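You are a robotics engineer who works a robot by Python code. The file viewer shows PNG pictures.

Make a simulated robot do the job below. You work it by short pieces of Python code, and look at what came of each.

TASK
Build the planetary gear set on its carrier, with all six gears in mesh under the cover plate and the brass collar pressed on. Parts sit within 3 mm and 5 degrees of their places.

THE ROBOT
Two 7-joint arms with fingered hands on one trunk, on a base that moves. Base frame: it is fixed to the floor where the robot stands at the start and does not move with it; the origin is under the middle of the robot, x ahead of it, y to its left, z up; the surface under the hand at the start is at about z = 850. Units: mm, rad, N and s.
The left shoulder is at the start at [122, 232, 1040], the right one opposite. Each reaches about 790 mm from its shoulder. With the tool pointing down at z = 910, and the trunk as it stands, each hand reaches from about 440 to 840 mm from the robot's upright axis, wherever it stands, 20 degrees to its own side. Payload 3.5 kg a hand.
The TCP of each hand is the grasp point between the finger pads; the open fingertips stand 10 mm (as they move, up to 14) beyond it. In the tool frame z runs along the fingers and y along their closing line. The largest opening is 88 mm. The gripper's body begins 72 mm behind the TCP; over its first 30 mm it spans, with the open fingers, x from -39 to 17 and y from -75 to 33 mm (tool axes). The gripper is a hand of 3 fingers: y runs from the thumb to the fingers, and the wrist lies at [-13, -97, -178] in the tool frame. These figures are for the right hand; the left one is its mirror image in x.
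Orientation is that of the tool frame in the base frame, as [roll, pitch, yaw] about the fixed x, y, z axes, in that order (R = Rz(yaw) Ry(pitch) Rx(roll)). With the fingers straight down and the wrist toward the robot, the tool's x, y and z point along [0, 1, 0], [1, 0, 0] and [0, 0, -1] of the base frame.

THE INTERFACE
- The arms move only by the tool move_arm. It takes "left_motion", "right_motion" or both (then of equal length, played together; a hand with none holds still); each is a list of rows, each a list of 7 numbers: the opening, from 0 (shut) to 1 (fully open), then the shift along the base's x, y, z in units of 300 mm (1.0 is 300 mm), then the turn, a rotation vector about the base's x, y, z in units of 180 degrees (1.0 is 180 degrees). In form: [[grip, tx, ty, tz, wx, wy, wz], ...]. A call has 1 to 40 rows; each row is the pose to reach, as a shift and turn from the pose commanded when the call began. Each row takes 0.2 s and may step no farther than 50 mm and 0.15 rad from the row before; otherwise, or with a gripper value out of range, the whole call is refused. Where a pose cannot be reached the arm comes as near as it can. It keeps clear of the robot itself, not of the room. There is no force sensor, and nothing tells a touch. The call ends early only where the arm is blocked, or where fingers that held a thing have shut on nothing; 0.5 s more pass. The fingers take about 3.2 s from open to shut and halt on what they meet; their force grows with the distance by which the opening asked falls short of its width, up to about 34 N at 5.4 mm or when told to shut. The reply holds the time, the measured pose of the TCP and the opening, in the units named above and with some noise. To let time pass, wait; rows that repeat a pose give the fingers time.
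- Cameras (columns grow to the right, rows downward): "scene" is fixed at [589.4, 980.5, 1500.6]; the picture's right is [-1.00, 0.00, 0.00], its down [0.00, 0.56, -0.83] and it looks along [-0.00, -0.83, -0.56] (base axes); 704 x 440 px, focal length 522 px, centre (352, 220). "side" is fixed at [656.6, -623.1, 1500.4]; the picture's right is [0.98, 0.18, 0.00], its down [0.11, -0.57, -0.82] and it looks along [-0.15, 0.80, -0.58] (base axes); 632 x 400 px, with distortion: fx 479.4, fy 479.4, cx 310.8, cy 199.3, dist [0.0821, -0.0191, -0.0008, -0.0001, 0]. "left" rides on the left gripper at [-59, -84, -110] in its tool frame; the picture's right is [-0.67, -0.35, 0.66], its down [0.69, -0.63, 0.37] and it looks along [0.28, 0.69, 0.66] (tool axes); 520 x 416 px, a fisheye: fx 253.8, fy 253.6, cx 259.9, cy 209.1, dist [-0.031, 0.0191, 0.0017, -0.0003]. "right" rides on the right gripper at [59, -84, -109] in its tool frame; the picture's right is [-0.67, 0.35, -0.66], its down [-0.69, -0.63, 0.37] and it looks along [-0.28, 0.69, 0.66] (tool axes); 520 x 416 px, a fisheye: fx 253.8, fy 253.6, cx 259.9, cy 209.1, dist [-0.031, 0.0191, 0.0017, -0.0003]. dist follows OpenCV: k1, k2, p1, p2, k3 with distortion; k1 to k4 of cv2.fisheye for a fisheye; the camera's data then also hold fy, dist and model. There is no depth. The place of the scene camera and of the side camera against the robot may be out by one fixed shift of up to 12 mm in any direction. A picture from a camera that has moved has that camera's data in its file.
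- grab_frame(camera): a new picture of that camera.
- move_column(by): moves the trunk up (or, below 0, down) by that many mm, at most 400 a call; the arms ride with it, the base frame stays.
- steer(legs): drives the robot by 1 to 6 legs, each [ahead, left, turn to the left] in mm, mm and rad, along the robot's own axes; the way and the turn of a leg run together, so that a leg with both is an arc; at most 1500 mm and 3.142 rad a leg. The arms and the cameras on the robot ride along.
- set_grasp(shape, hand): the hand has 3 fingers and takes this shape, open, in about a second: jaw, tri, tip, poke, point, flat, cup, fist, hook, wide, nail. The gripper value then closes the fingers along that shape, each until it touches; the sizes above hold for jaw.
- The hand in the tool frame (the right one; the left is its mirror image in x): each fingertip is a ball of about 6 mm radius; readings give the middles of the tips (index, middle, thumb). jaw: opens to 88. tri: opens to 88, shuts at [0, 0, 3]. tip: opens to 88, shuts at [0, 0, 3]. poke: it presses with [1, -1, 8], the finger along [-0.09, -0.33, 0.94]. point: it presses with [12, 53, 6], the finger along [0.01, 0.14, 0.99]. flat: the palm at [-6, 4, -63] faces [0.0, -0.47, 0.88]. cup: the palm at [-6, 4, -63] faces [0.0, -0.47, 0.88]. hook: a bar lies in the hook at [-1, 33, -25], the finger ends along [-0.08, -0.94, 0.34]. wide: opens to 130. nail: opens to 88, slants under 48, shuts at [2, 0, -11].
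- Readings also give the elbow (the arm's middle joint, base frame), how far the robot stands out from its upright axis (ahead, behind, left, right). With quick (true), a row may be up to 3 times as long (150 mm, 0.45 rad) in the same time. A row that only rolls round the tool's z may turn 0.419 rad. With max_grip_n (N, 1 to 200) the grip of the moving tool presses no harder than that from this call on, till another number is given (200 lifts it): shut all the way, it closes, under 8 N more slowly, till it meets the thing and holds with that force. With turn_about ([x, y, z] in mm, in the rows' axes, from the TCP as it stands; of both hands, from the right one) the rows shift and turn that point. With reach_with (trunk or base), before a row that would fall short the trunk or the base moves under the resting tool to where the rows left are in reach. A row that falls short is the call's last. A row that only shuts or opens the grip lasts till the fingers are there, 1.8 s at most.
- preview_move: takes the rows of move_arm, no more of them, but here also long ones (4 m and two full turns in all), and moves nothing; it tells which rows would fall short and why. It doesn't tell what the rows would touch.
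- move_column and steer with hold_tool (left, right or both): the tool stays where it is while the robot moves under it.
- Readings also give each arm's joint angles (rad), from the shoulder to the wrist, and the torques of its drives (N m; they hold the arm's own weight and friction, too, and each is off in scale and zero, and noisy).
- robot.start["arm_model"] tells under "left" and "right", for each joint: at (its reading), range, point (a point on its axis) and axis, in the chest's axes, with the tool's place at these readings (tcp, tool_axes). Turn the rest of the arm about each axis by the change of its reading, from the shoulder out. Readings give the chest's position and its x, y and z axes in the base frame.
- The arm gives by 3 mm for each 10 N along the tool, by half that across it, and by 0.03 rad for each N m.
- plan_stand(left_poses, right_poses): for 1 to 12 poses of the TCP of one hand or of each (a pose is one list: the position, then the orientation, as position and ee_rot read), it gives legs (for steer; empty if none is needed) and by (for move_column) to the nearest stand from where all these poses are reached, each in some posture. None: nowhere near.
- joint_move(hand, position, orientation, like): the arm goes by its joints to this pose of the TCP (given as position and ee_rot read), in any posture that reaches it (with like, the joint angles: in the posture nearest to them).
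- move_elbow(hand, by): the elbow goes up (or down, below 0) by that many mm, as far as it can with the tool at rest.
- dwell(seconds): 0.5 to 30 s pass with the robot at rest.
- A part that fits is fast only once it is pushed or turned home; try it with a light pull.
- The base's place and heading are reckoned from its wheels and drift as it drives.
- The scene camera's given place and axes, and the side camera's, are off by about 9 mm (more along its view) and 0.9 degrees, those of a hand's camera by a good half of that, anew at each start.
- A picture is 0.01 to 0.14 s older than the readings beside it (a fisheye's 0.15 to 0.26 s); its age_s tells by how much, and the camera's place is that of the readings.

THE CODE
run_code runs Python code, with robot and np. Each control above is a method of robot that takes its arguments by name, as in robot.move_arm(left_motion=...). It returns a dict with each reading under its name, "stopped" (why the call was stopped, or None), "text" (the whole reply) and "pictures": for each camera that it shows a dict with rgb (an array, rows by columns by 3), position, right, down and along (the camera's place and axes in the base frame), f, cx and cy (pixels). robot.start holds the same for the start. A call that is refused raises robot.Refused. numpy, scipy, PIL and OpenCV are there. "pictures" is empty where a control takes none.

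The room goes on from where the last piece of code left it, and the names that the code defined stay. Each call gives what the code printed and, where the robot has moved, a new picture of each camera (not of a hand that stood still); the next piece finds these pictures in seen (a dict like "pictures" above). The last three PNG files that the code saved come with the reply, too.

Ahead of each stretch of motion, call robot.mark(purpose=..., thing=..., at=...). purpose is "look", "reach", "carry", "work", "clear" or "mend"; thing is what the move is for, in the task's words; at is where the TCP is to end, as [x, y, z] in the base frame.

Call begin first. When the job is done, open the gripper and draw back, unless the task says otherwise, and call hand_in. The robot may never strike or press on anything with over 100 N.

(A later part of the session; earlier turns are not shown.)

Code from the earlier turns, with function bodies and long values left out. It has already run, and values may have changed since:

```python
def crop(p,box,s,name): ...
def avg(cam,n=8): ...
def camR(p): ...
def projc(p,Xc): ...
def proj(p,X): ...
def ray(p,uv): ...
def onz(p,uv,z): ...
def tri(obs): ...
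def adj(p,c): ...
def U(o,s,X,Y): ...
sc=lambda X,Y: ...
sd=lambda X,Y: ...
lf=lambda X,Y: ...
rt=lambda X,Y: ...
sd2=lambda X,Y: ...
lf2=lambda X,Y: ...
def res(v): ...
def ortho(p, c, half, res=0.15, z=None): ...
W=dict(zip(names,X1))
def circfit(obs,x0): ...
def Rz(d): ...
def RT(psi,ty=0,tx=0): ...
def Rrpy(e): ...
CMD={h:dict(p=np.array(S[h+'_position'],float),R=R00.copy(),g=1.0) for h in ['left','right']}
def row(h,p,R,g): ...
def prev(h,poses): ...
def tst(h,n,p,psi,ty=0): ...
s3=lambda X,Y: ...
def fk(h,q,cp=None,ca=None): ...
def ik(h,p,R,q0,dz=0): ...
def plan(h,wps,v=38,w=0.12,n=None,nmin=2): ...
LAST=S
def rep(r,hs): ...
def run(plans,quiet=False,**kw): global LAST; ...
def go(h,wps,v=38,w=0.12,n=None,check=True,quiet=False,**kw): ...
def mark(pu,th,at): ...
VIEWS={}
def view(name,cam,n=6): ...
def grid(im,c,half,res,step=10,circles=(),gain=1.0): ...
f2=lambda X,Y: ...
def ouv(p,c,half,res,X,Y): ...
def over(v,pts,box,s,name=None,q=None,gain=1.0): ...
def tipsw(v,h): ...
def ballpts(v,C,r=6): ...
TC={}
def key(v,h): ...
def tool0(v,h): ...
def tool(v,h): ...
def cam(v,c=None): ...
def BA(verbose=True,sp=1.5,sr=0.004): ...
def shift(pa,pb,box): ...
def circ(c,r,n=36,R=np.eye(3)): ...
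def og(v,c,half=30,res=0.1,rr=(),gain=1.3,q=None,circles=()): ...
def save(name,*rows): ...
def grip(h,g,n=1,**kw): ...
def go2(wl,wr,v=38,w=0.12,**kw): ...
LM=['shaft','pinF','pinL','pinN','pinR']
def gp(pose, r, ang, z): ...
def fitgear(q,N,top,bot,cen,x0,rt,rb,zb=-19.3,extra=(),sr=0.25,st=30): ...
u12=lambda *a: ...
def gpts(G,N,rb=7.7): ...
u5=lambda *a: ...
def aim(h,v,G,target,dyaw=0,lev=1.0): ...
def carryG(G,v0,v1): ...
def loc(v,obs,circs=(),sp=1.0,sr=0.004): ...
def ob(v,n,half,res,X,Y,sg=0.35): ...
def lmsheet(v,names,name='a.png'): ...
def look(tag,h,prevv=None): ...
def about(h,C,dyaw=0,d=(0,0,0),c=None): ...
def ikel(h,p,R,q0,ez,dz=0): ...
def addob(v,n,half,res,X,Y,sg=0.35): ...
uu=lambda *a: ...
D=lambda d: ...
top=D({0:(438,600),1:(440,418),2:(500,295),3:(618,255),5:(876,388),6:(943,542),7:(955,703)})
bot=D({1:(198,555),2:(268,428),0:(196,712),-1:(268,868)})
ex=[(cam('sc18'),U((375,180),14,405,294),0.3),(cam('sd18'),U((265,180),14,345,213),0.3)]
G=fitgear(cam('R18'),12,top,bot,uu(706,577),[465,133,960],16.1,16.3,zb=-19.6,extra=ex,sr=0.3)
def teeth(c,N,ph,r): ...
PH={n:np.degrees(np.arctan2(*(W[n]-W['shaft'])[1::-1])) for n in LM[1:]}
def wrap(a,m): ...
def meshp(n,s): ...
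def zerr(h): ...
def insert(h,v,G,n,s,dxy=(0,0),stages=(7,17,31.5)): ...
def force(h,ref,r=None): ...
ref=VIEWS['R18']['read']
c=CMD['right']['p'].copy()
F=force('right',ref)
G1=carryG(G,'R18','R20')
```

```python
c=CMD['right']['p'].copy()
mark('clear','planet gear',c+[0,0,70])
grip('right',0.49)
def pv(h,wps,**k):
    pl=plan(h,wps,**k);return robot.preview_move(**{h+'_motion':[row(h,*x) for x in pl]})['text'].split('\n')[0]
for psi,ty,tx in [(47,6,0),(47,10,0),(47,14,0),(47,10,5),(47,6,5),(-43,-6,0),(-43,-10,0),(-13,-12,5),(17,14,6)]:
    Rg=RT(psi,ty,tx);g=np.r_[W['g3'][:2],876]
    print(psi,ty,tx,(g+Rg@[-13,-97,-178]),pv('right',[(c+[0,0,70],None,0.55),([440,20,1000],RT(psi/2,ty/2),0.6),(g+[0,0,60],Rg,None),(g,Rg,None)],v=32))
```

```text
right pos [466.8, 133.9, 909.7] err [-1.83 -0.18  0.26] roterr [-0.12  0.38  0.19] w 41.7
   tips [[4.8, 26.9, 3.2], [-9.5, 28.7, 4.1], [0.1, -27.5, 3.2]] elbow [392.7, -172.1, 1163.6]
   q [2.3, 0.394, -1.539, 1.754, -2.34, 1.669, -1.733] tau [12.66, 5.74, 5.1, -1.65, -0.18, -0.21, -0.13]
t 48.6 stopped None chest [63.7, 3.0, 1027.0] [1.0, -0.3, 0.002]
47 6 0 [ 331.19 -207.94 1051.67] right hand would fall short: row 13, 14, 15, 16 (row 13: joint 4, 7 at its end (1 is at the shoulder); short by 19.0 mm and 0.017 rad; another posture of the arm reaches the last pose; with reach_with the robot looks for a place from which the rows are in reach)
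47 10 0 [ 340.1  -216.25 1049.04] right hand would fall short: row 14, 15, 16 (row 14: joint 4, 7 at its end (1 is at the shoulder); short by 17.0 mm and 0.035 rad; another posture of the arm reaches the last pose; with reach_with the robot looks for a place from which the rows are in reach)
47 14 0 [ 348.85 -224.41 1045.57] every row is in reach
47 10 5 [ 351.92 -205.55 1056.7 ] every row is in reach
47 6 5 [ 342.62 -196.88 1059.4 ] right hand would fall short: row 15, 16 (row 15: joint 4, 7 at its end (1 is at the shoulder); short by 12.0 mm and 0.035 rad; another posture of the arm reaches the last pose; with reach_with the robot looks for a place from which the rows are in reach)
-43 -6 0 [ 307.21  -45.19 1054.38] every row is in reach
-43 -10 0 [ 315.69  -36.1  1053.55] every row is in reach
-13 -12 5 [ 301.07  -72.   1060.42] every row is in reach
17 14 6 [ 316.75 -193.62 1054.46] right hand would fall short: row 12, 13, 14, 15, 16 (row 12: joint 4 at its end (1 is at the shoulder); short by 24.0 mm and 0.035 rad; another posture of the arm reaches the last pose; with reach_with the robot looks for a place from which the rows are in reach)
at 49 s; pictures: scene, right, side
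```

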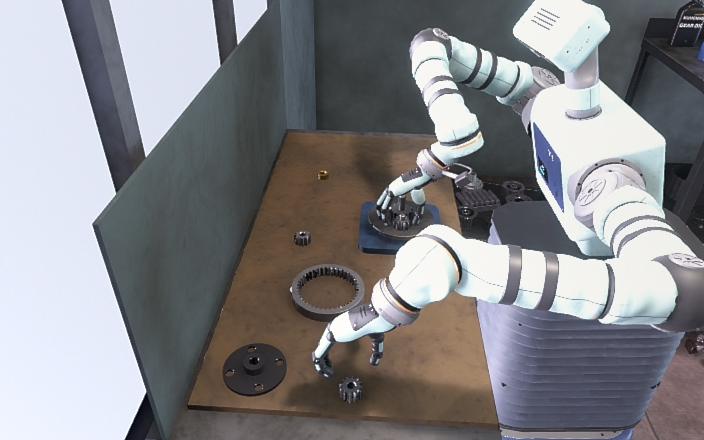

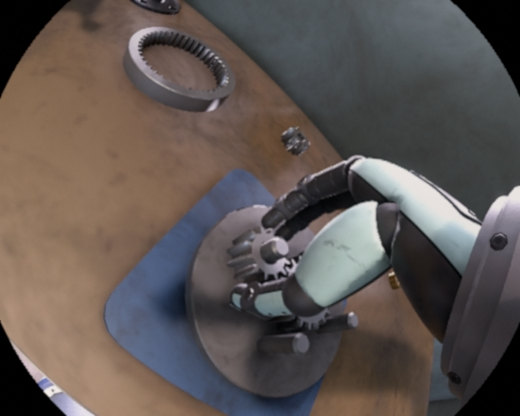

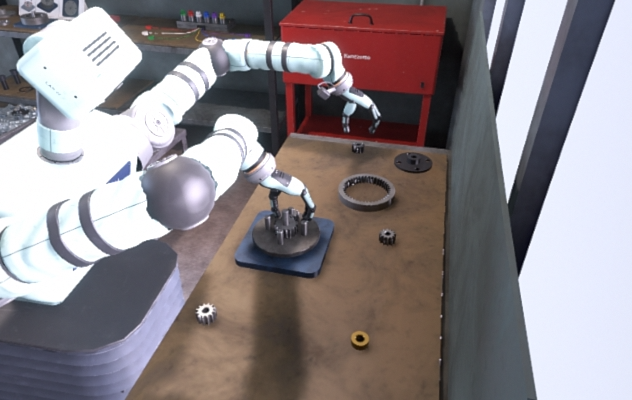

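```python
P,R=tool('L15','left');offL=P-CMD['left']['p'];print(offL)
RgL=RT(10);tl=np.r_[W['g2'][:2],873]-RgL@[0.5,-1,2.7]-offL
Rg3=RT(47,14);g=np.r_[W['g3'][:2],876]
mark('reach','planet gears',tl)
r=go2([(tl,RgL,None)],[(c+[0,0,70],None,0.55),([440,20,1000],RT(23,7),0.6),(g+[2,5,70],Rg3,None),(g+[1,2,35],Rg3,None)],v=32)
look(21,'left','L15');view('R21','right')
save('a.png',[og('L21',W['g2'],24,.1,rr=(6.7,12.5)),og('L21',W['cover'],24,.1,rr=(7.7,16),gain=2),og('R21',W['g3'],24,.1,rr=(6.7,12.5),gain=1)])
P,R=tool('L21','left');print('g2 mid in tool',R.T@(W['g2']-[0,0,10]-P))
save('b.png',[over('L21',ballpts('L21',tipsw('L21','left')),(210,195,330,345),6),over('sc21',ballpts('sc21',tipsw('L21','left')),(305,340,395,430),10)])
```

```text
[-1.14 -2.29  2.  ]
left pos [568.7, 505.0, 875.0] err [-0.54 -2.7   1.3 ] roterr [ 0.04  0.1  -0.08] w 52.4
   tips [[-4.4, 32.3, 3.6], [9.4, 30.9, 3.2], [-0.7, -33.0, 3.0]] elbow [182.5, 530.0, 1076.8]
   q [0.787, 1.77, -0.536, 1.644, 1.756, -1.042, 0.761] tau [7.78, 7.9, 3.93, -1.5, -0.15, 0.24, 0.07]
right pos [375.5, -116.1, 913.8] err [ 0.22 -2.61  2.8 ] roterr [-0.04  0.09 -0.1 ] w 51.9
   tips [[5.4, 31.8, 3.6], [-9.6, 32.0, 3.4], [0.0, -33.0, 3.6]] elbow [273.5, -495.3, 1019.3]
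   q [1.176, 1.382, -0.515, 2.52, -1.927, 1.33, -2.806] tau [8.3, 5.96, 4.18, -0.74, 0.03, -0.39, -0.11]
t 52.1 stopped None chest [62.9, -0.3, 1028.9] [1.0, -0.3, 0.002]
g2 mid in tool [ 1.22 -1.1   2.04]
at 52 s; pictures: scene, right, left, side, a.png, b.png
```

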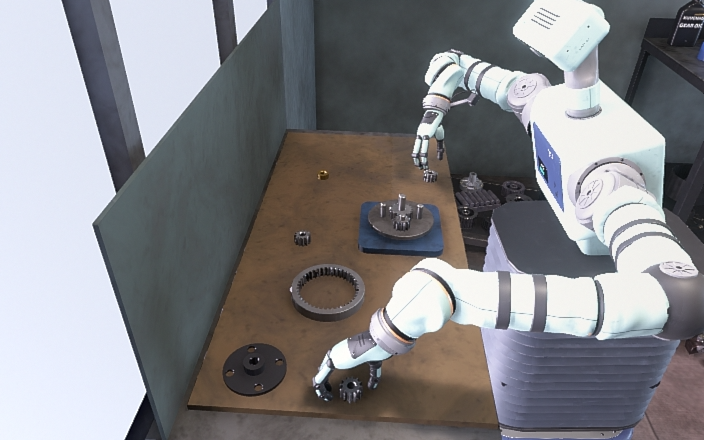

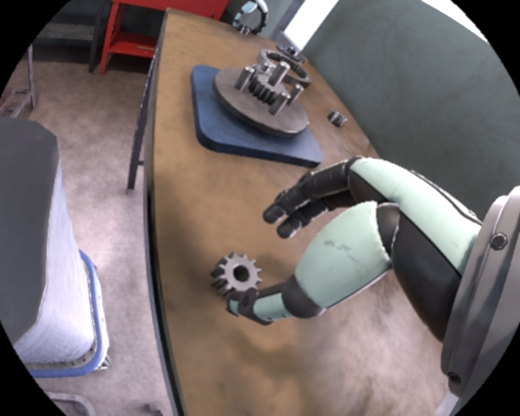

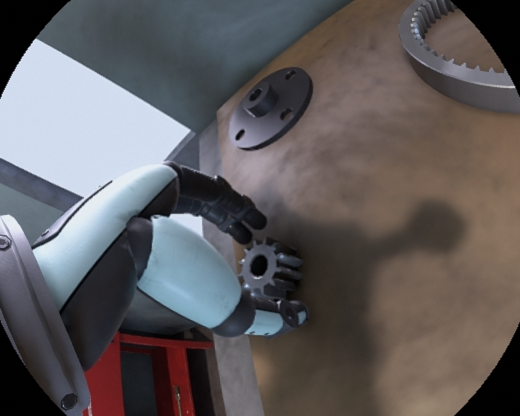

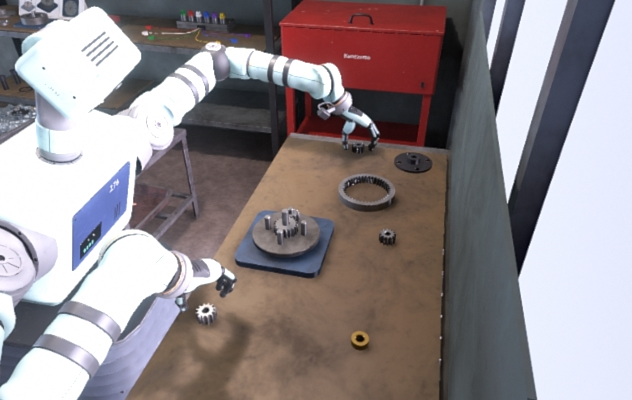

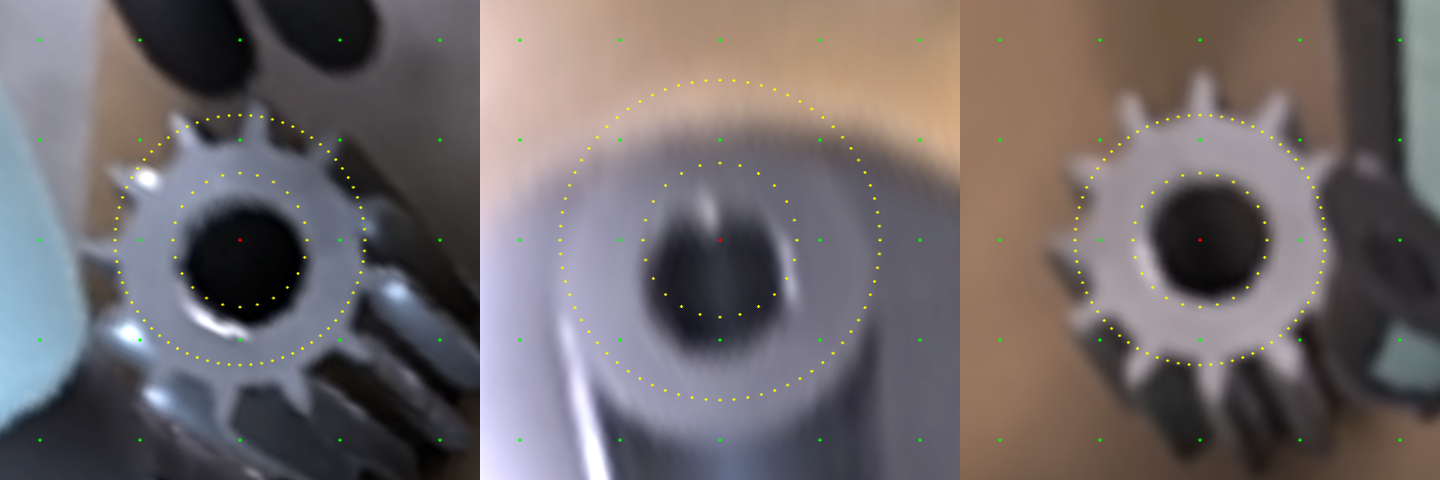

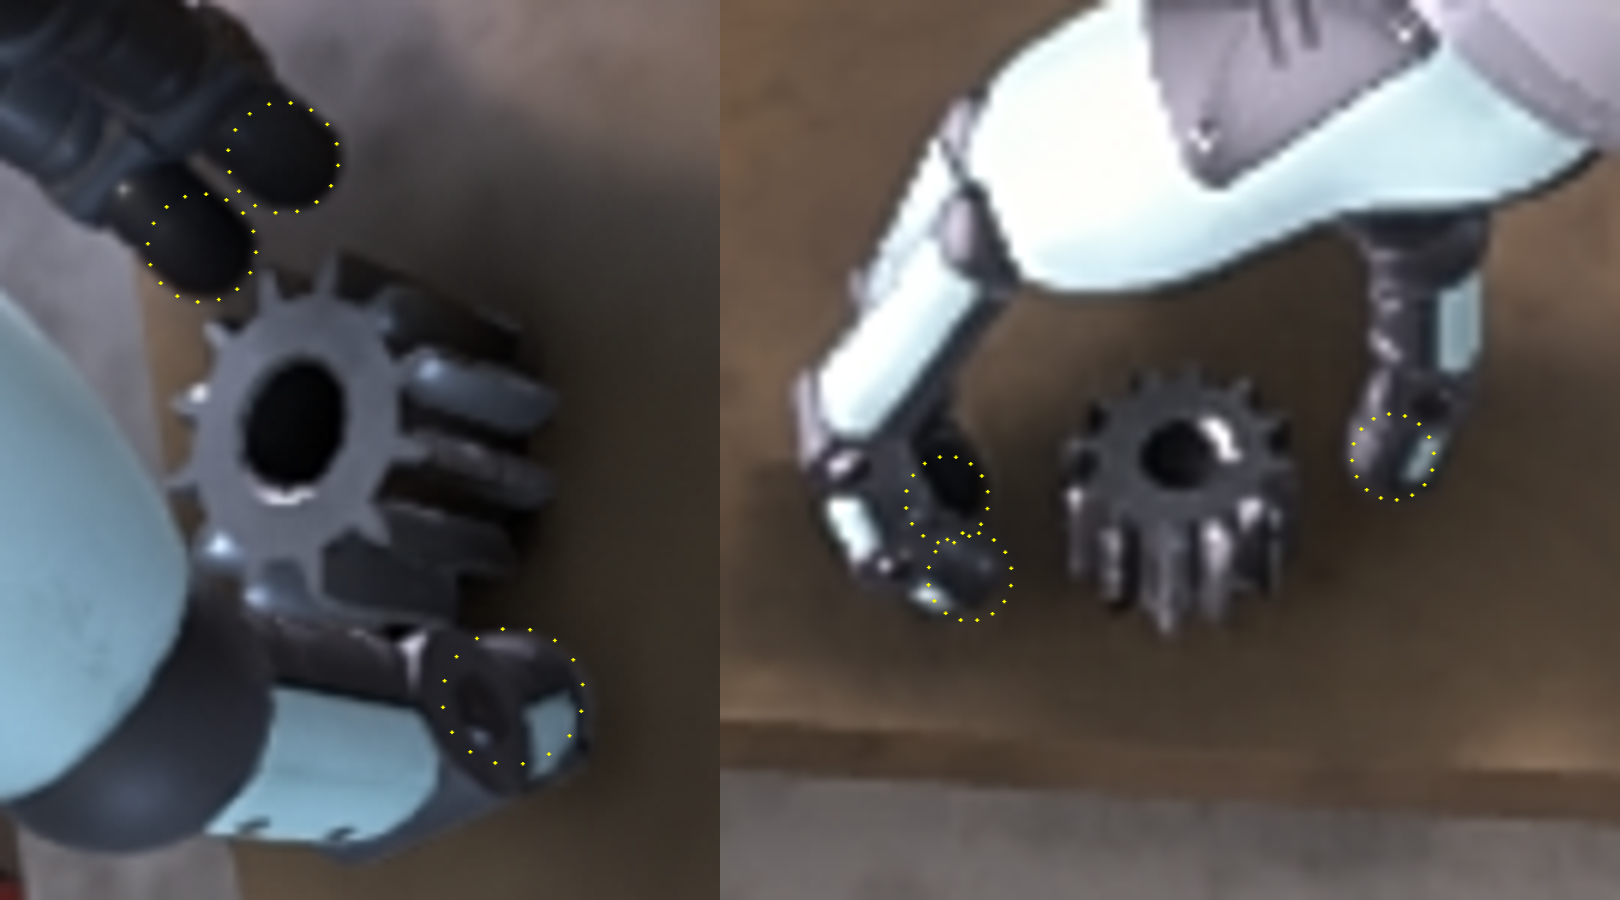

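```python
P,R=tool('R21','right');offR=P-CMD['right']['p'];print(offR)
tr=np.r_[W['g3'][:2]+[0,-0.6],874]-Rg3@[-0.5,-0.5,2.7]-offR
plr=plan('right',[(tr,None,None)],n=9);cl=CMD['left']
print(pv('right',[(tr,None,None)],n=9))
run({'left':[(cl['p'],cl['R'],0.0)]*9,'right':plr},max_grip_n=10)
view('L22','left');TC[key('L22','left')]=TC[key('L21','left')].copy();look(22,'right')
mark('carry','planet gear',np.r_[W['pinN'][:2],909])
go('left',[(cl['p']+[0,0,25],None,None)],v=9)
view('L23','left');TC[key('L23','left')]=TC[key('L21','left')].copy()
save('a.png',[over(v,ballpts(v,tipsw(v,'left')),(205,195,325,335),6,gain=1.3) for v in ['L22','L23']])
P,R=tool('R22','right');print('g3 mid in tool',R.T@(W['g3']-[0,0,10]-P))
save('b.png',[og('R22',W['g3'],24,.08,rr=(6.7,12.5),gain=1),over('R22',ballpts('R22',tipsw('R22','right')),(200,180,340,330),4),over('sd22',ballpts('sd22',tipsw('R22','right')),(175,285,235,345),10)])
```

```text
[ 0.22 -2.61  2.8 ]
every row is in reach
left pos [568.7, 505.3, 874.6] err [-0.54 -2.4   0.9 ] roterr [ 0.04  0.1  -0.08] w 26.0
   tips [[-5.1, 18.3, 2.8], [9.5, 17.5, 3.2], [0.2, -21.2, 2.7]] elbow [182.5, 530.0, 1076.8]
   q [0.787, 1.768, -0.536, 1.642, 1.754, -1.042, 0.761] tau [8.03, 7.61, 3.91, -1.67, -0.11, 0.22, 0.07]
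right pos [373.6, -116.6, 875.5] err [-0.93 -3.37  1.56] roterr [ 0.42  1.47 -0.4 ] w 51.9
   tips [[5.4, 31.8, 3.6], [-9.6, 32.0, 3.4], [0.0, -33.0, 3.6]] elbow [275.7, -470.3, 907.4]
   q [0.866, 1.068, -0.274, 2.517, -2.241, 1.681, -3.004] tau [8.15, 6.18, 3.7, 0.83, 0.08, -0.36, -0.13]
t 54.2 stopped None chest [62.7, -0.1, 1029.0] [1.0, -0.3, 0.002]
left pos [569.3, 504.7, 902.2] err [ 0.06 -3.    3.5 ] roterr [ 0.04  0.1  -0.08] w 25.3
   tips [[-5.1, 16.3, 3.3], [8.2, 17.9, 3.7], [0.2, -21.2, 2.7]] elbow [181.1, 526.8, 1083.5]
   q [0.834, 1.782, -0.515, 1.628, 1.815, -1.121, 0.757] tau [8.93, 7.5, 4.16, -1.63, -0.19, 0.25, 0.1]
t 55.6 stopped None chest [62.8, 0.0, 1029.0] [1.0, -0.3, 0.002]
g3 mid in tool [-0.44  1.3   2.6 ]
at 56 s; pictures: scene, right, left, side, a.png, b.png
```

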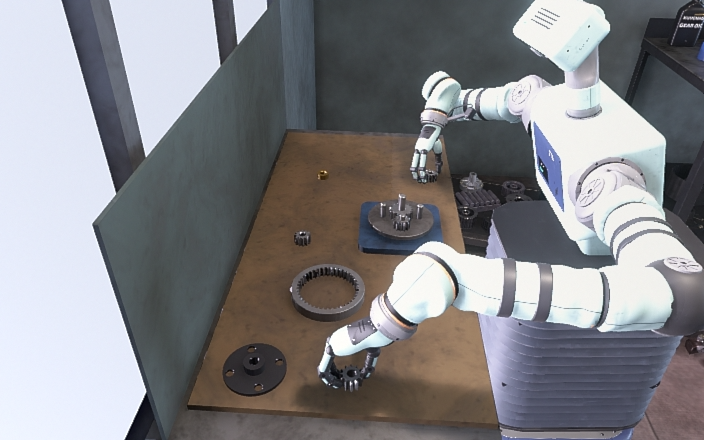

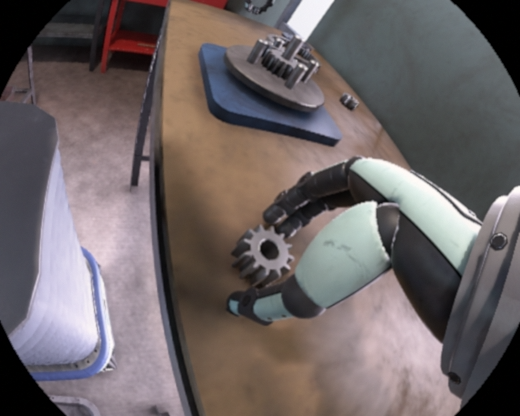

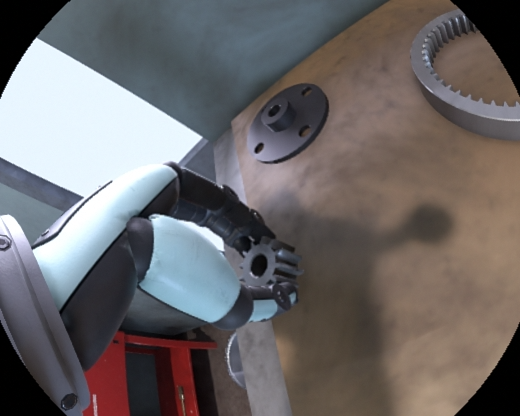

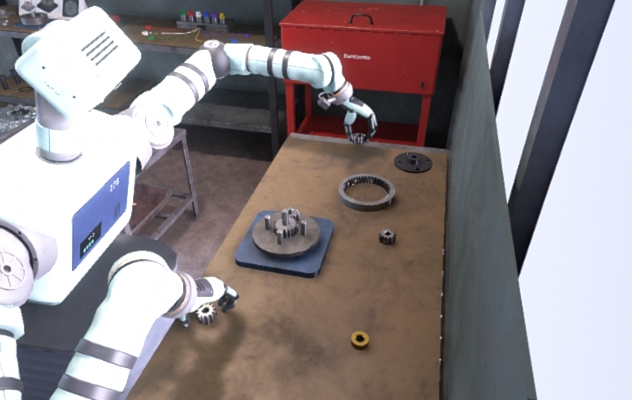

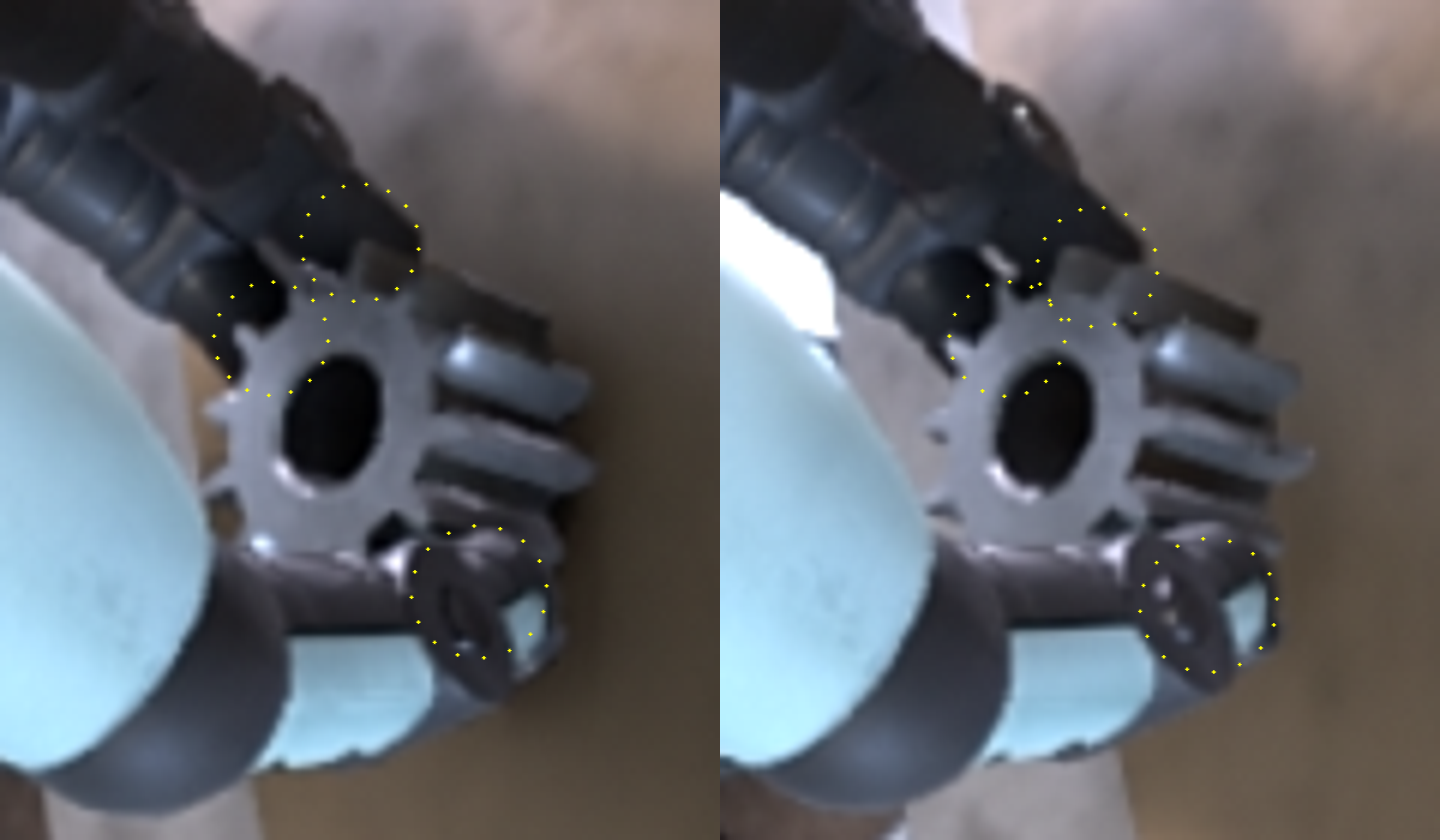

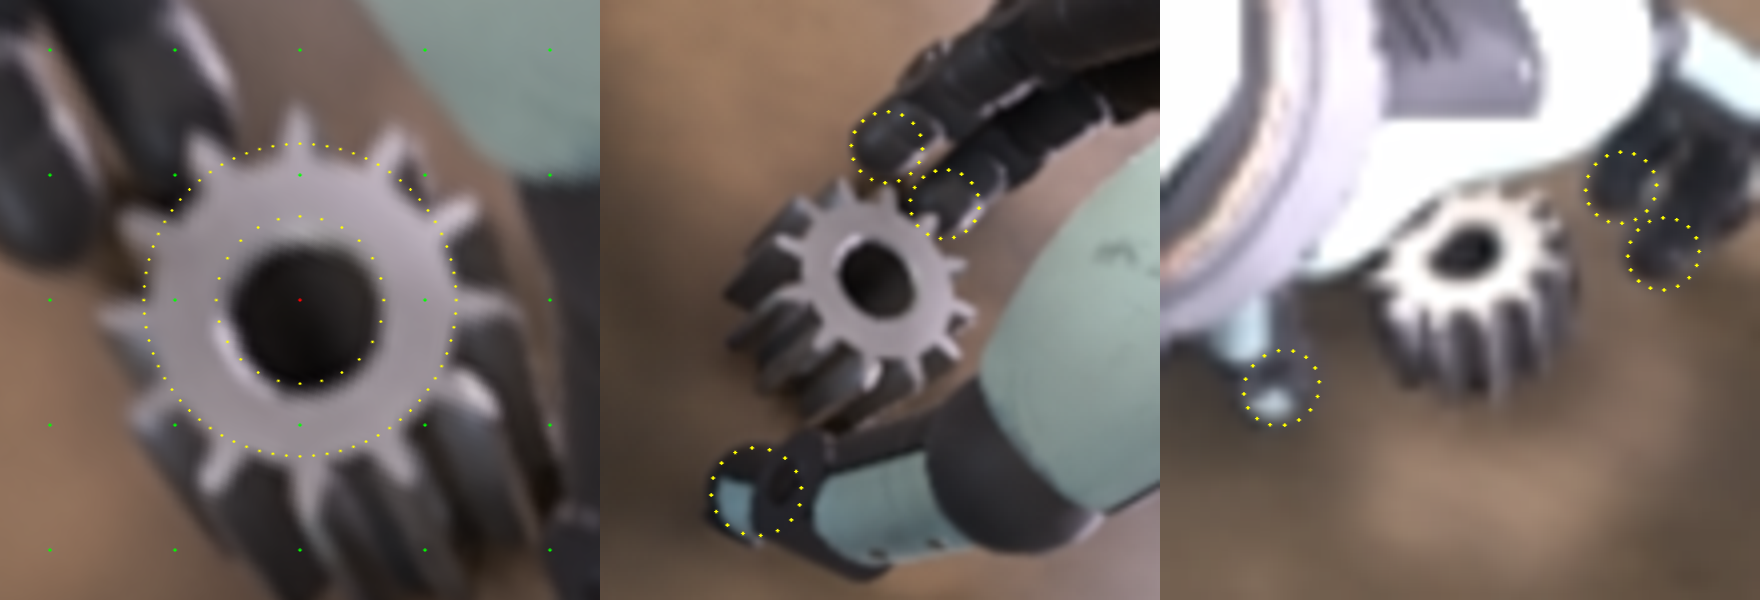

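```python
RN=RT(-101);tg=np.r_[W['pinN'][:2],951]+[1,1.5,0]-RN@[1,-1,0]
pl=plan('left',[([550,460,985],RT(0),None),([470,250,1020],RT(-55),None),(tg+[0,0,45],RN,None)],v=34,w=0.125)
cr=CMD['right'];plr=[(cr['p'],cr['R'],0.0)]*len(pl)
t=robot.preview_move(left_motion=[row('left',*x) for x in pl],right_motion=[row('right',*x) for x in plr])['text'];print(t)
if 'every row is in reach' in t: run({'left':pl,'right':plr},max_grip_n=10)
```

```text
every row is in reach
left fingertips at the last pose, as now bent (base frame): [[418.0, 83.0, 995.0], [431.0, 79.0, 995.0], [430.0, 119.0, 996.0]]
right fingertips at the last pose, as now bent (base frame): [[391.0, -88.0, 873.0], [401.0, -98.0, 869.0], [351.0, -140.0, 872.0]]
left pos [428.0, 98.7, 997.6] err [ 0.92 -0.49  1.6 ] roterr [ 0.08  0.22 -0.06] w 24.9
   tips [[-6.3, 15.8, 2.8], [10.2, 17.9, 2.9], [0.8, -21.2, 2.1]] elbow [359.1, 420.4, 1031.6]
   q [1.525, 1.07, -0.564, 1.998, 2.618, -1.812, 0.169] tau [13.98, 2.66, 3.18, -0.99, 0.21, 0.39, 0.08]
right pos [374.4, -117.3, 875.9] err [-0.13 -4.07  1.96] roterr [ 0.42  1.47 -0.4 ] w 26.1
   tips [[5.8, 18.1, 3.7], [-8.7, 16.8, 2.6], [0.5, -21.7, 2.2]] elbow [275.7, -470.3, 907.4]
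   q [0.866, 1.07, -0.274, 2.519, -2.241, 1.682, -3.002] tau [8.15, 5.96, 3.99, 0.62, 0.12, -0.45, -0.11]
t 60.9 stopped None chest [62.6, -0.7, 1029.1] [1.0, -0.3, 0.002]
at 61 s; pictures: scene, right, left, side
```

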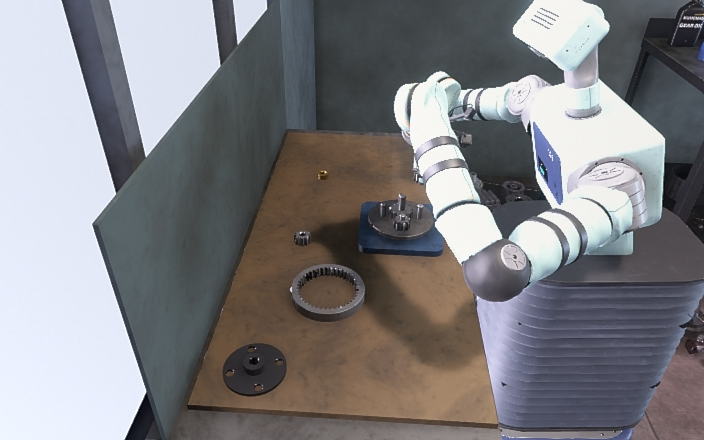

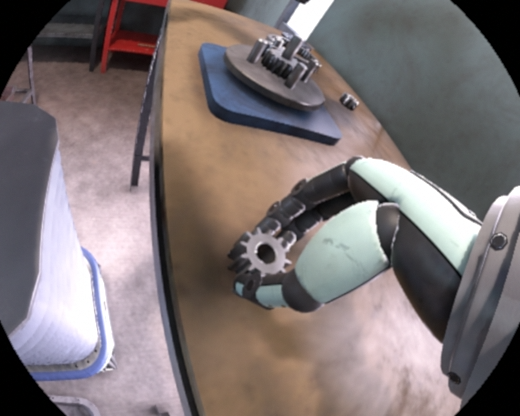

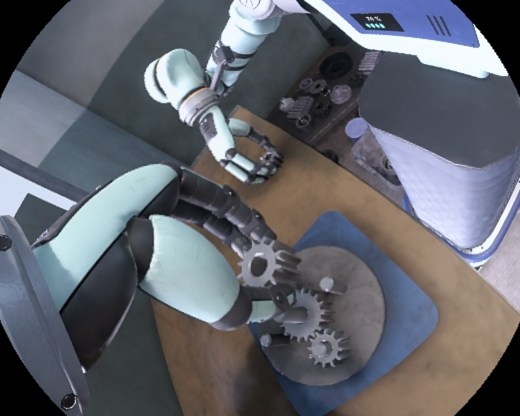

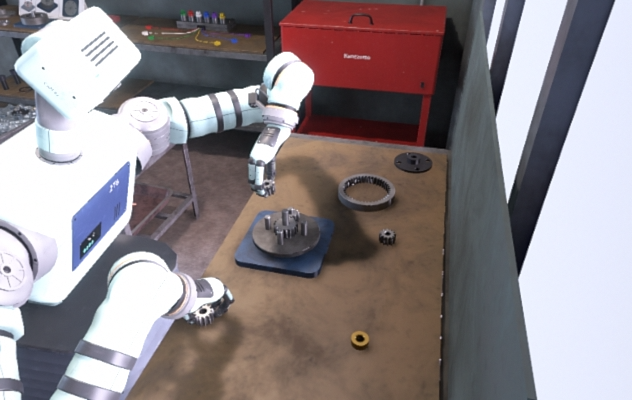

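```python
look(24,'left');view('R24','right')
lmsheet('L24',LM)
over('L24',[],(215,215,315,315),12,'b.png',gain=1.3)
save('c.png',[og('L24',W['sunS'],60,.13,rr=(20,),circles=teeth(W['sunS'],18,3.7,23.5)+teeth(W['pinL'],12,16,16.3))])
```

```text
at 61 s; pictures: a.png, b.png, c.png
```

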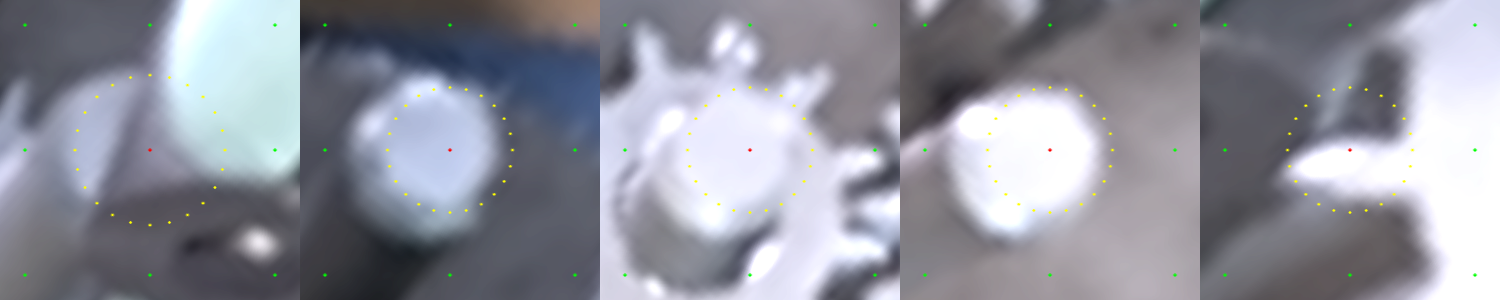

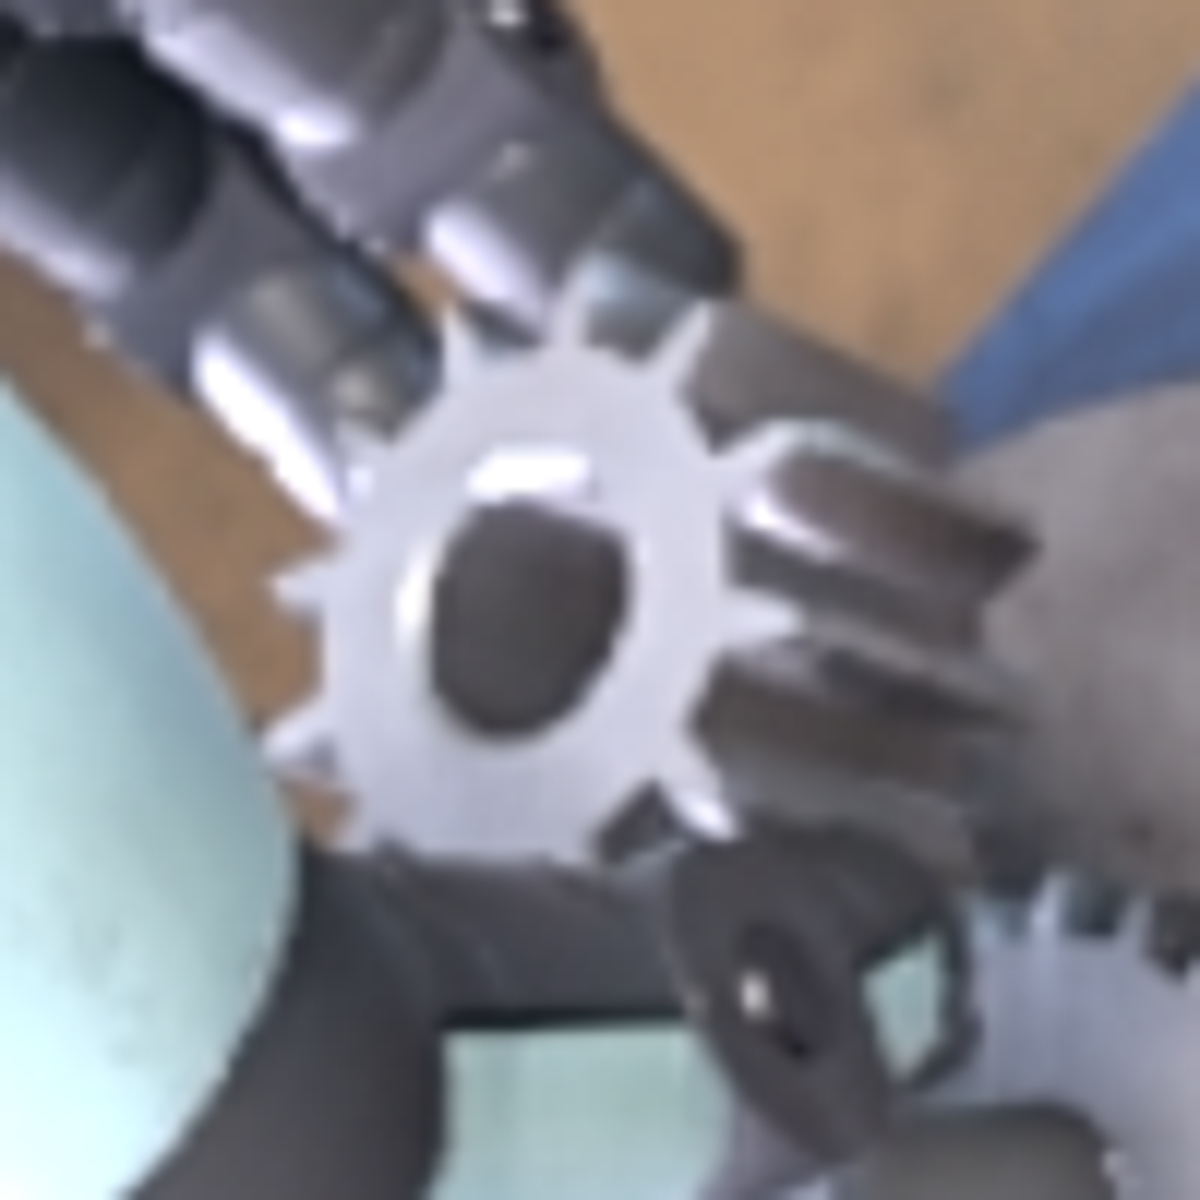

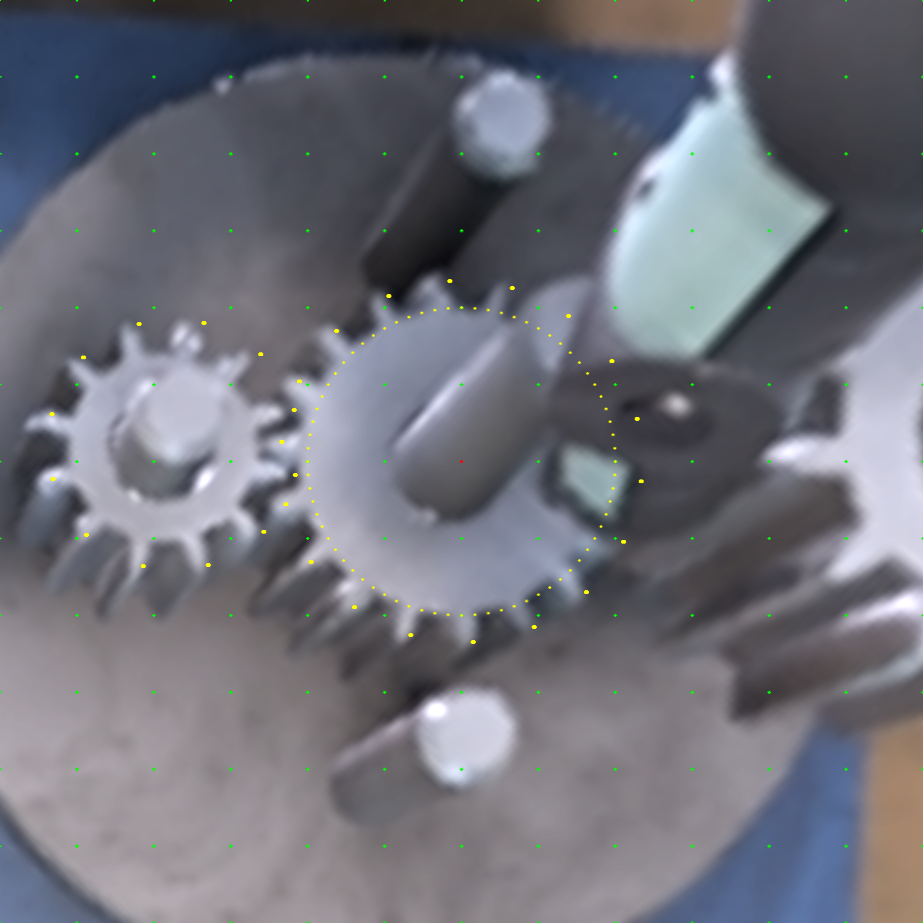

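```python
loc('L24',[ob('L24','pinF',12,.08,138,145),ob('L24','pinL',12,.08,136,150,.6),ob('L24','pinN',12,.08,136,152)])
uu=lambda *a:U((215,215),12,*a)
top=D({0:(262,750),1:(272,585),2:(342,422),3:(452,310),4:(578,268),5:(712,303),6:(790,428),7:(803,620),8:(733,825)});bot=D({5:(960,408),6:(1042,545),7:(1045,722)})
G=fitgear(cam('L24'),12,top,bot,uu(520,600),[428,98,1005],16.3,16.2,zb=-20,sr=0.15)
P,R=tool('L24','left');print(R.T@(gp(G,0,0,-10)-P))
dy=wrap(meshp('pinN',4.2)-G[5],30);print(dy)
pn,Rn=aim('left','L24',G,np.r_[W['pinN'][:2],W['pinN'][2]+24],dy)
go('left',[(pn,Rn,None)],v=12,w=0.04)
look(25,'left','L24')
G1=carryG(G,'L24','L25');print(G1)
lmsheet('L25',LM)
over('L25',gpts(G1,12,6.7),(215,215,315,315),10,'b.png',gain=1.3)
save('c.png',[over('sd25',gpts(G1,12,6.7),(240,180,295,240),14,gain=1.5),over('sc25',gpts(G1,12,6.7),(390,170,445,230),14,gain=1.5)])
```

```text
loc L24 [ 0.15 -1.06 -0.23 -0.06  0.07 -0.02] cost 1.1 sd [0.4  0.43 0.69]
fit [ 428.02   99.32 1006.25    0.52   -0.33  -22.42   16.31   16.24  -19.69] cost 12.9 sd [0.38 0.75 0.9  0.66 0.58 0.39 0.13 0.14 0.34]
[-0.41 -1.72  1.12]
-7.40924449712729
left pos [423.4, 96.1, 943.1] err [-2.64 -2.17  2.59] roterr [ 0.06  0.29 -0.21] w 25.7
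   tips [[-5.1, 15.8, 3.5], [10.2, 17.9, 2.9], [0.8, -21.2, 2.1]] elbow [360.3, 417.2, 985.1]
   q [1.377, 1.002, -0.559, 2.028, 2.56, -1.827, 0.026] tau [13.37, 3.5, 3.47, 0.09, 0.25, 0.39, 0.09]
t 62.8 stopped None chest [62.8, -0.8, 1028.9] [1.0, -0.3, 0.002]
[426.01  95.18 950.29   0.07   0.04 -30.07  16.31  16.24 -19.69]
at 63 s; pictures: scene, left, side, a.png, b.png, c.png
```

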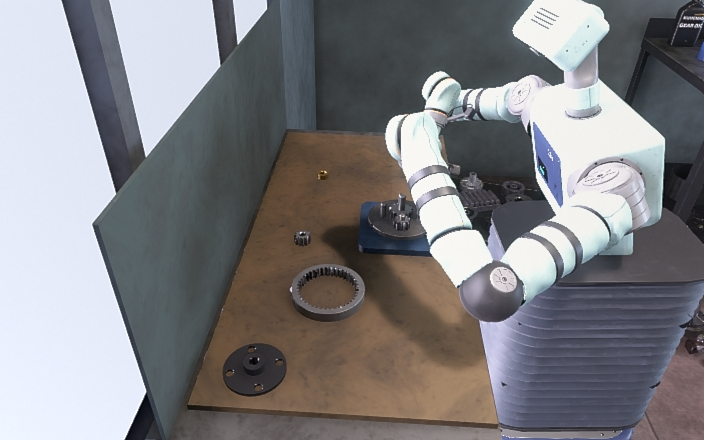

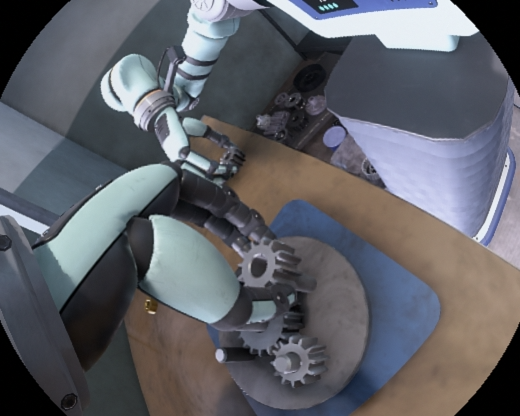

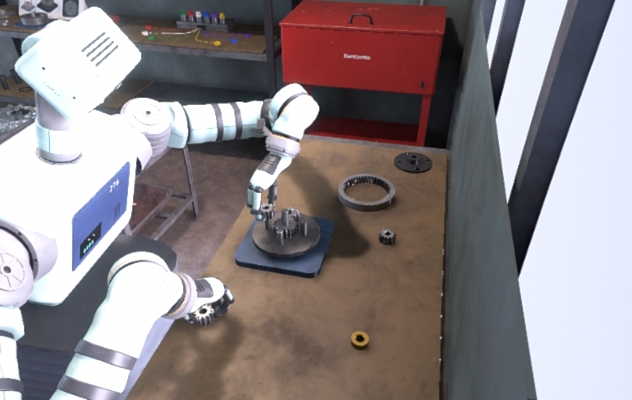

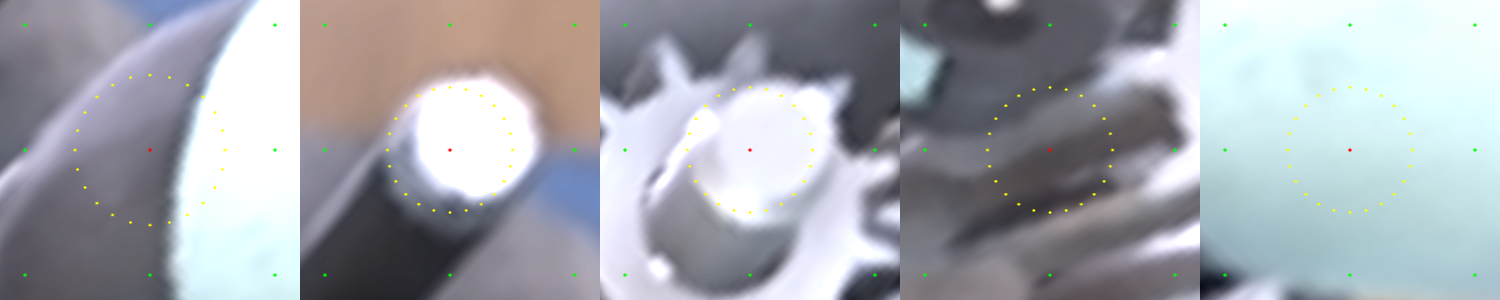

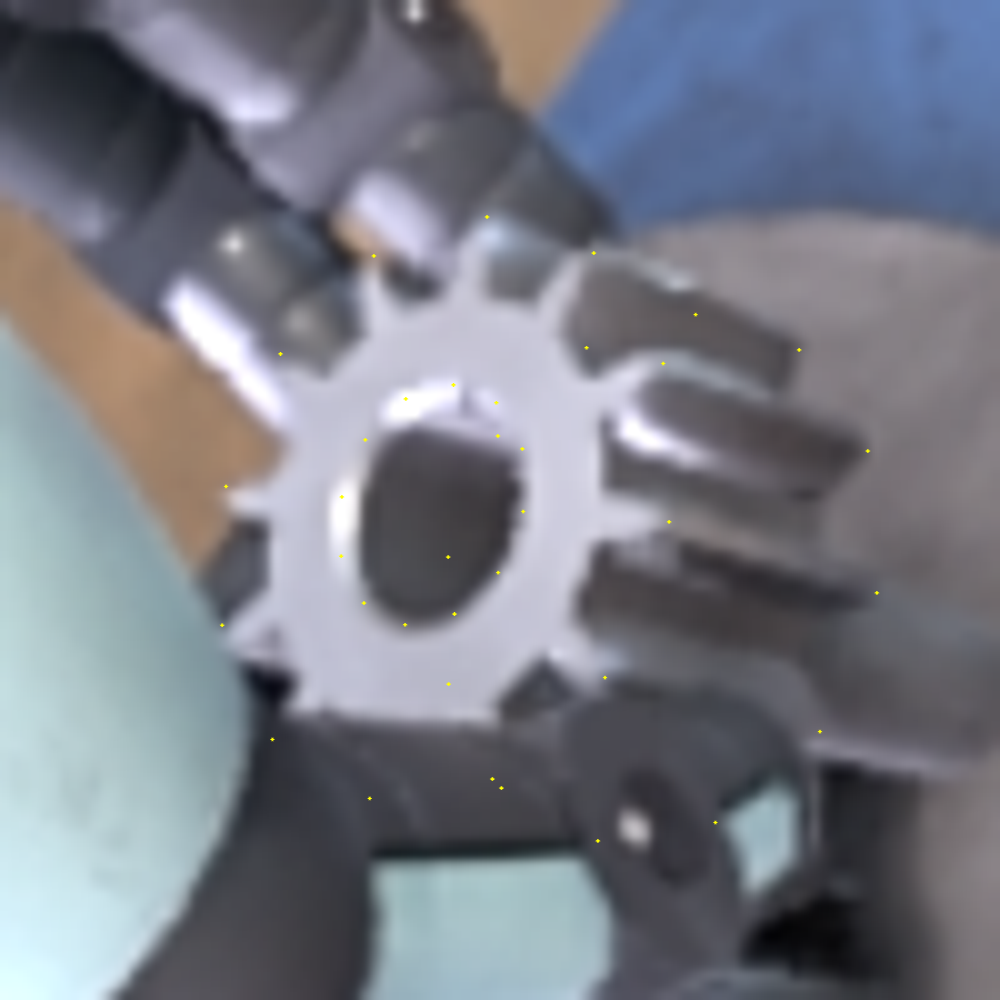

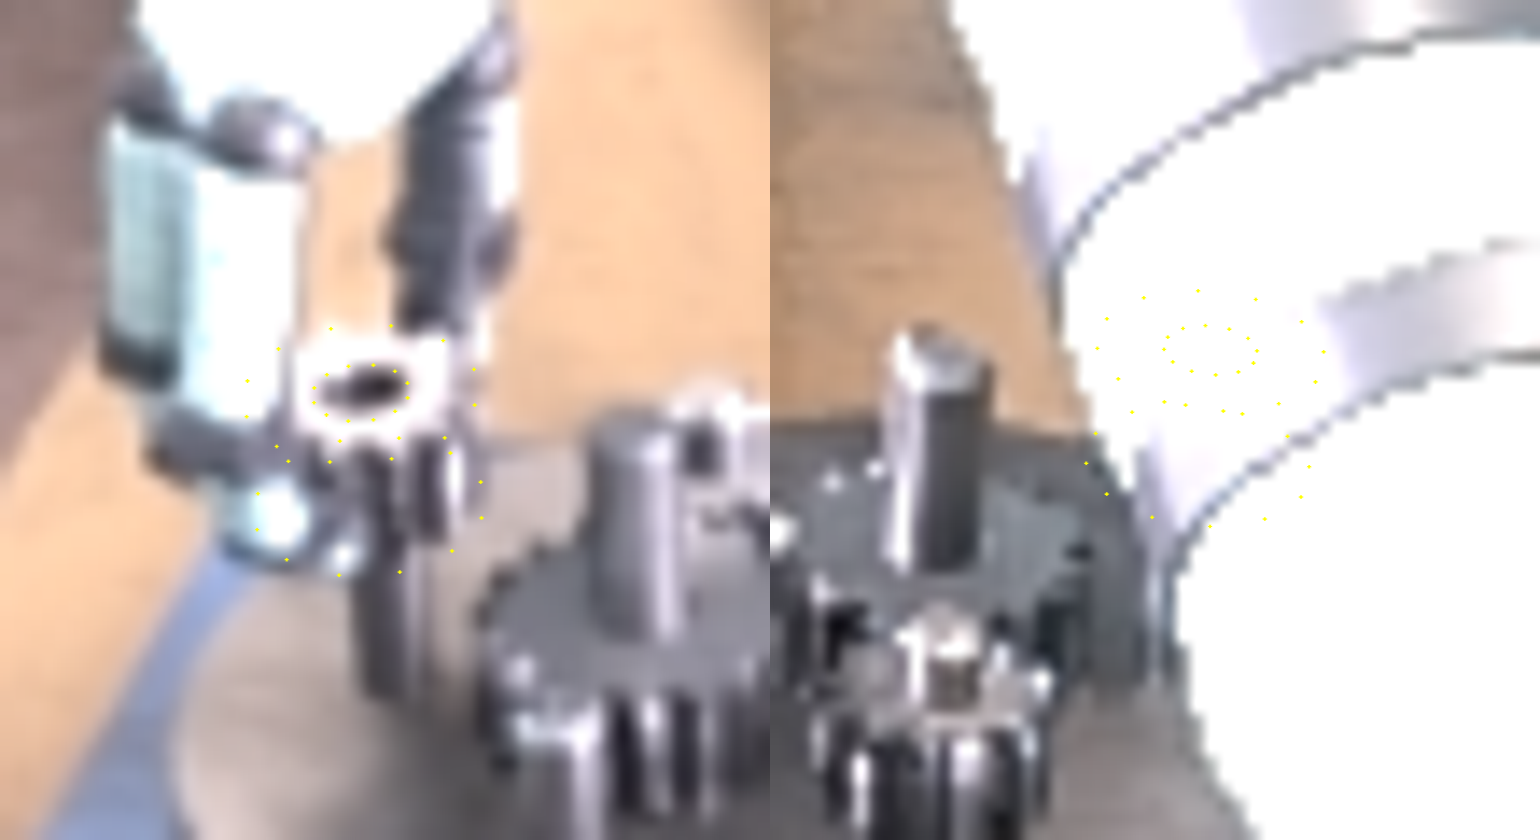

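```python
loc('L25',[ob('L25','pinF',12,.08,173,138),ob('L25','pinL',12,.08,168,140,.5)],[(W['car'],67.7,U((215,215),10,*u),0.6) for u in [(700,221),(850,214),(990,233)]])
G1=carryG(G,'L24','L25');print(G1,W['pinN'],(proj(cam('sd25'),G1[:3])-[240,180])*14)
def insert(h,v,G,n,s,dxy=(0,0),stages=(8,19,31.5)):
    dy=wrap(meshp(n,s)-G[5],30);print('dyaw',dy);ref=VIEWS[v]['read']
    pn,Rn=aim(h,v,G,np.r_[W[n][:2]+dxy,W[n][2]+22],dy)
    go(h,[(pn,Rn,None),(pn-[0,0,stages[0]],None,None)],v=4,w=0.03)
    for d in stages[1:]:
        F=force(h,ref);print('F',F)
        if F[2]>3: print('resistance');return False
        go(h,[(pn-[0,0,d],None,None)],v=6)
    print('F',force(h,ref));return True
if np.linalg.norm(G1[:2]-W['pinN'][:2])<4:
    insert('left','L25',G1,'pinN',4.2)
    look(26,'left','L25')
    G2=carryG(G,'L24','L26');print(G2)
    over('L26',gpts(G2,12,6.7),(190,210,350,410),5,'b.png',gain=1.3)
    save('c.png',[over('sd26',[],(240,190,310,255),11,gain=1.4),over('sc26',[],(375,180,430,245),11,gain=1.4)])
```

```text
loc L25 [-0.26  0.16 -0.78 -0.    0.06  0.05] cost 0.7 sd [0.36 0.39 0.46]
[425.59  96.39 949.73   0.13   0.03 -30.    16.31  16.24 -19.69] [427.25  98.48 926.75] [360.54 390.81]
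dyaw 0.16606479742581826
left pos [427.0, 97.7, 933.7] err [-0.71 -2.63  2.17] roterr [ 0.08 -0.01  0.37] w 25.5
   tips [[-5.1, 15.8, 3.5], [10.2, 17.9, 2.9], [0.2, -20.9, 1.8]] elbow [359.5, 416.0, 985.0]
   q [1.351, 1.004, -0.555, 2.035, 2.532, -1.817, 0.014] tau [13.62, 3.74, 3.48, -0.25, -0.02, 0.25, 0.06]
t 64.0 stopped None chest [62.6, -0.7, 1028.9] [1.0, -0.3, 0.002]
F [-1.25 -0.27  0.19]
left pos [425.6, 98.4, 922.1] err [-2.11 -1.93  1.57] roterr [ 0.04 -0.12  0.25] w 25.8
   tips [[-5.1, 15.8, 3.5], [10.2, 17.9, 2.9], [-0.2, -20.6, 1.5]] elbow [354.1, 423.4, 973.3]
   q [1.316, 0.998, -0.555, 2.046, 2.503, -1.806, -0.005] tau [12.64, 3.53, 3.36, -0.14, -0.06, 0.04, 0.04]
t 65.2 stopped None chest [64.1, -0.7, 1028.0] [1.0, -0.3, 0.002]
F [-1.08 -1.11  1.14]
left pos [425.5, 98.7, 909.9] err [-2.21 -1.63  1.87] roterr [ 0.04 -0.12  0.37] w 25.8
   tips [[-5.1, 15.8, 3.5], [10.2, 17.9, 2.9], [-0.2, -20.6, 1.5]] elbow [350.2, 424.0, 965.7]
   q [1.283, 0.991, -0.557, 2.054, 2.47, -1.796, -0.021] tau [12.47, 3.64, 3.27, -0.07, -0.09, -0.03, 0.05]
t 66.3 stopped None chest [64.0, -0.7, 1028.0] [1.0, -0.3, 0.002]
F [-0.94 -1.47  1.47]
[427.71 100.37 916.11   0.16  -0.41 -29.39  16.31  16.24 -19.69]
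at 66 s; pictures: scene, left, side, b.png, c.png
```

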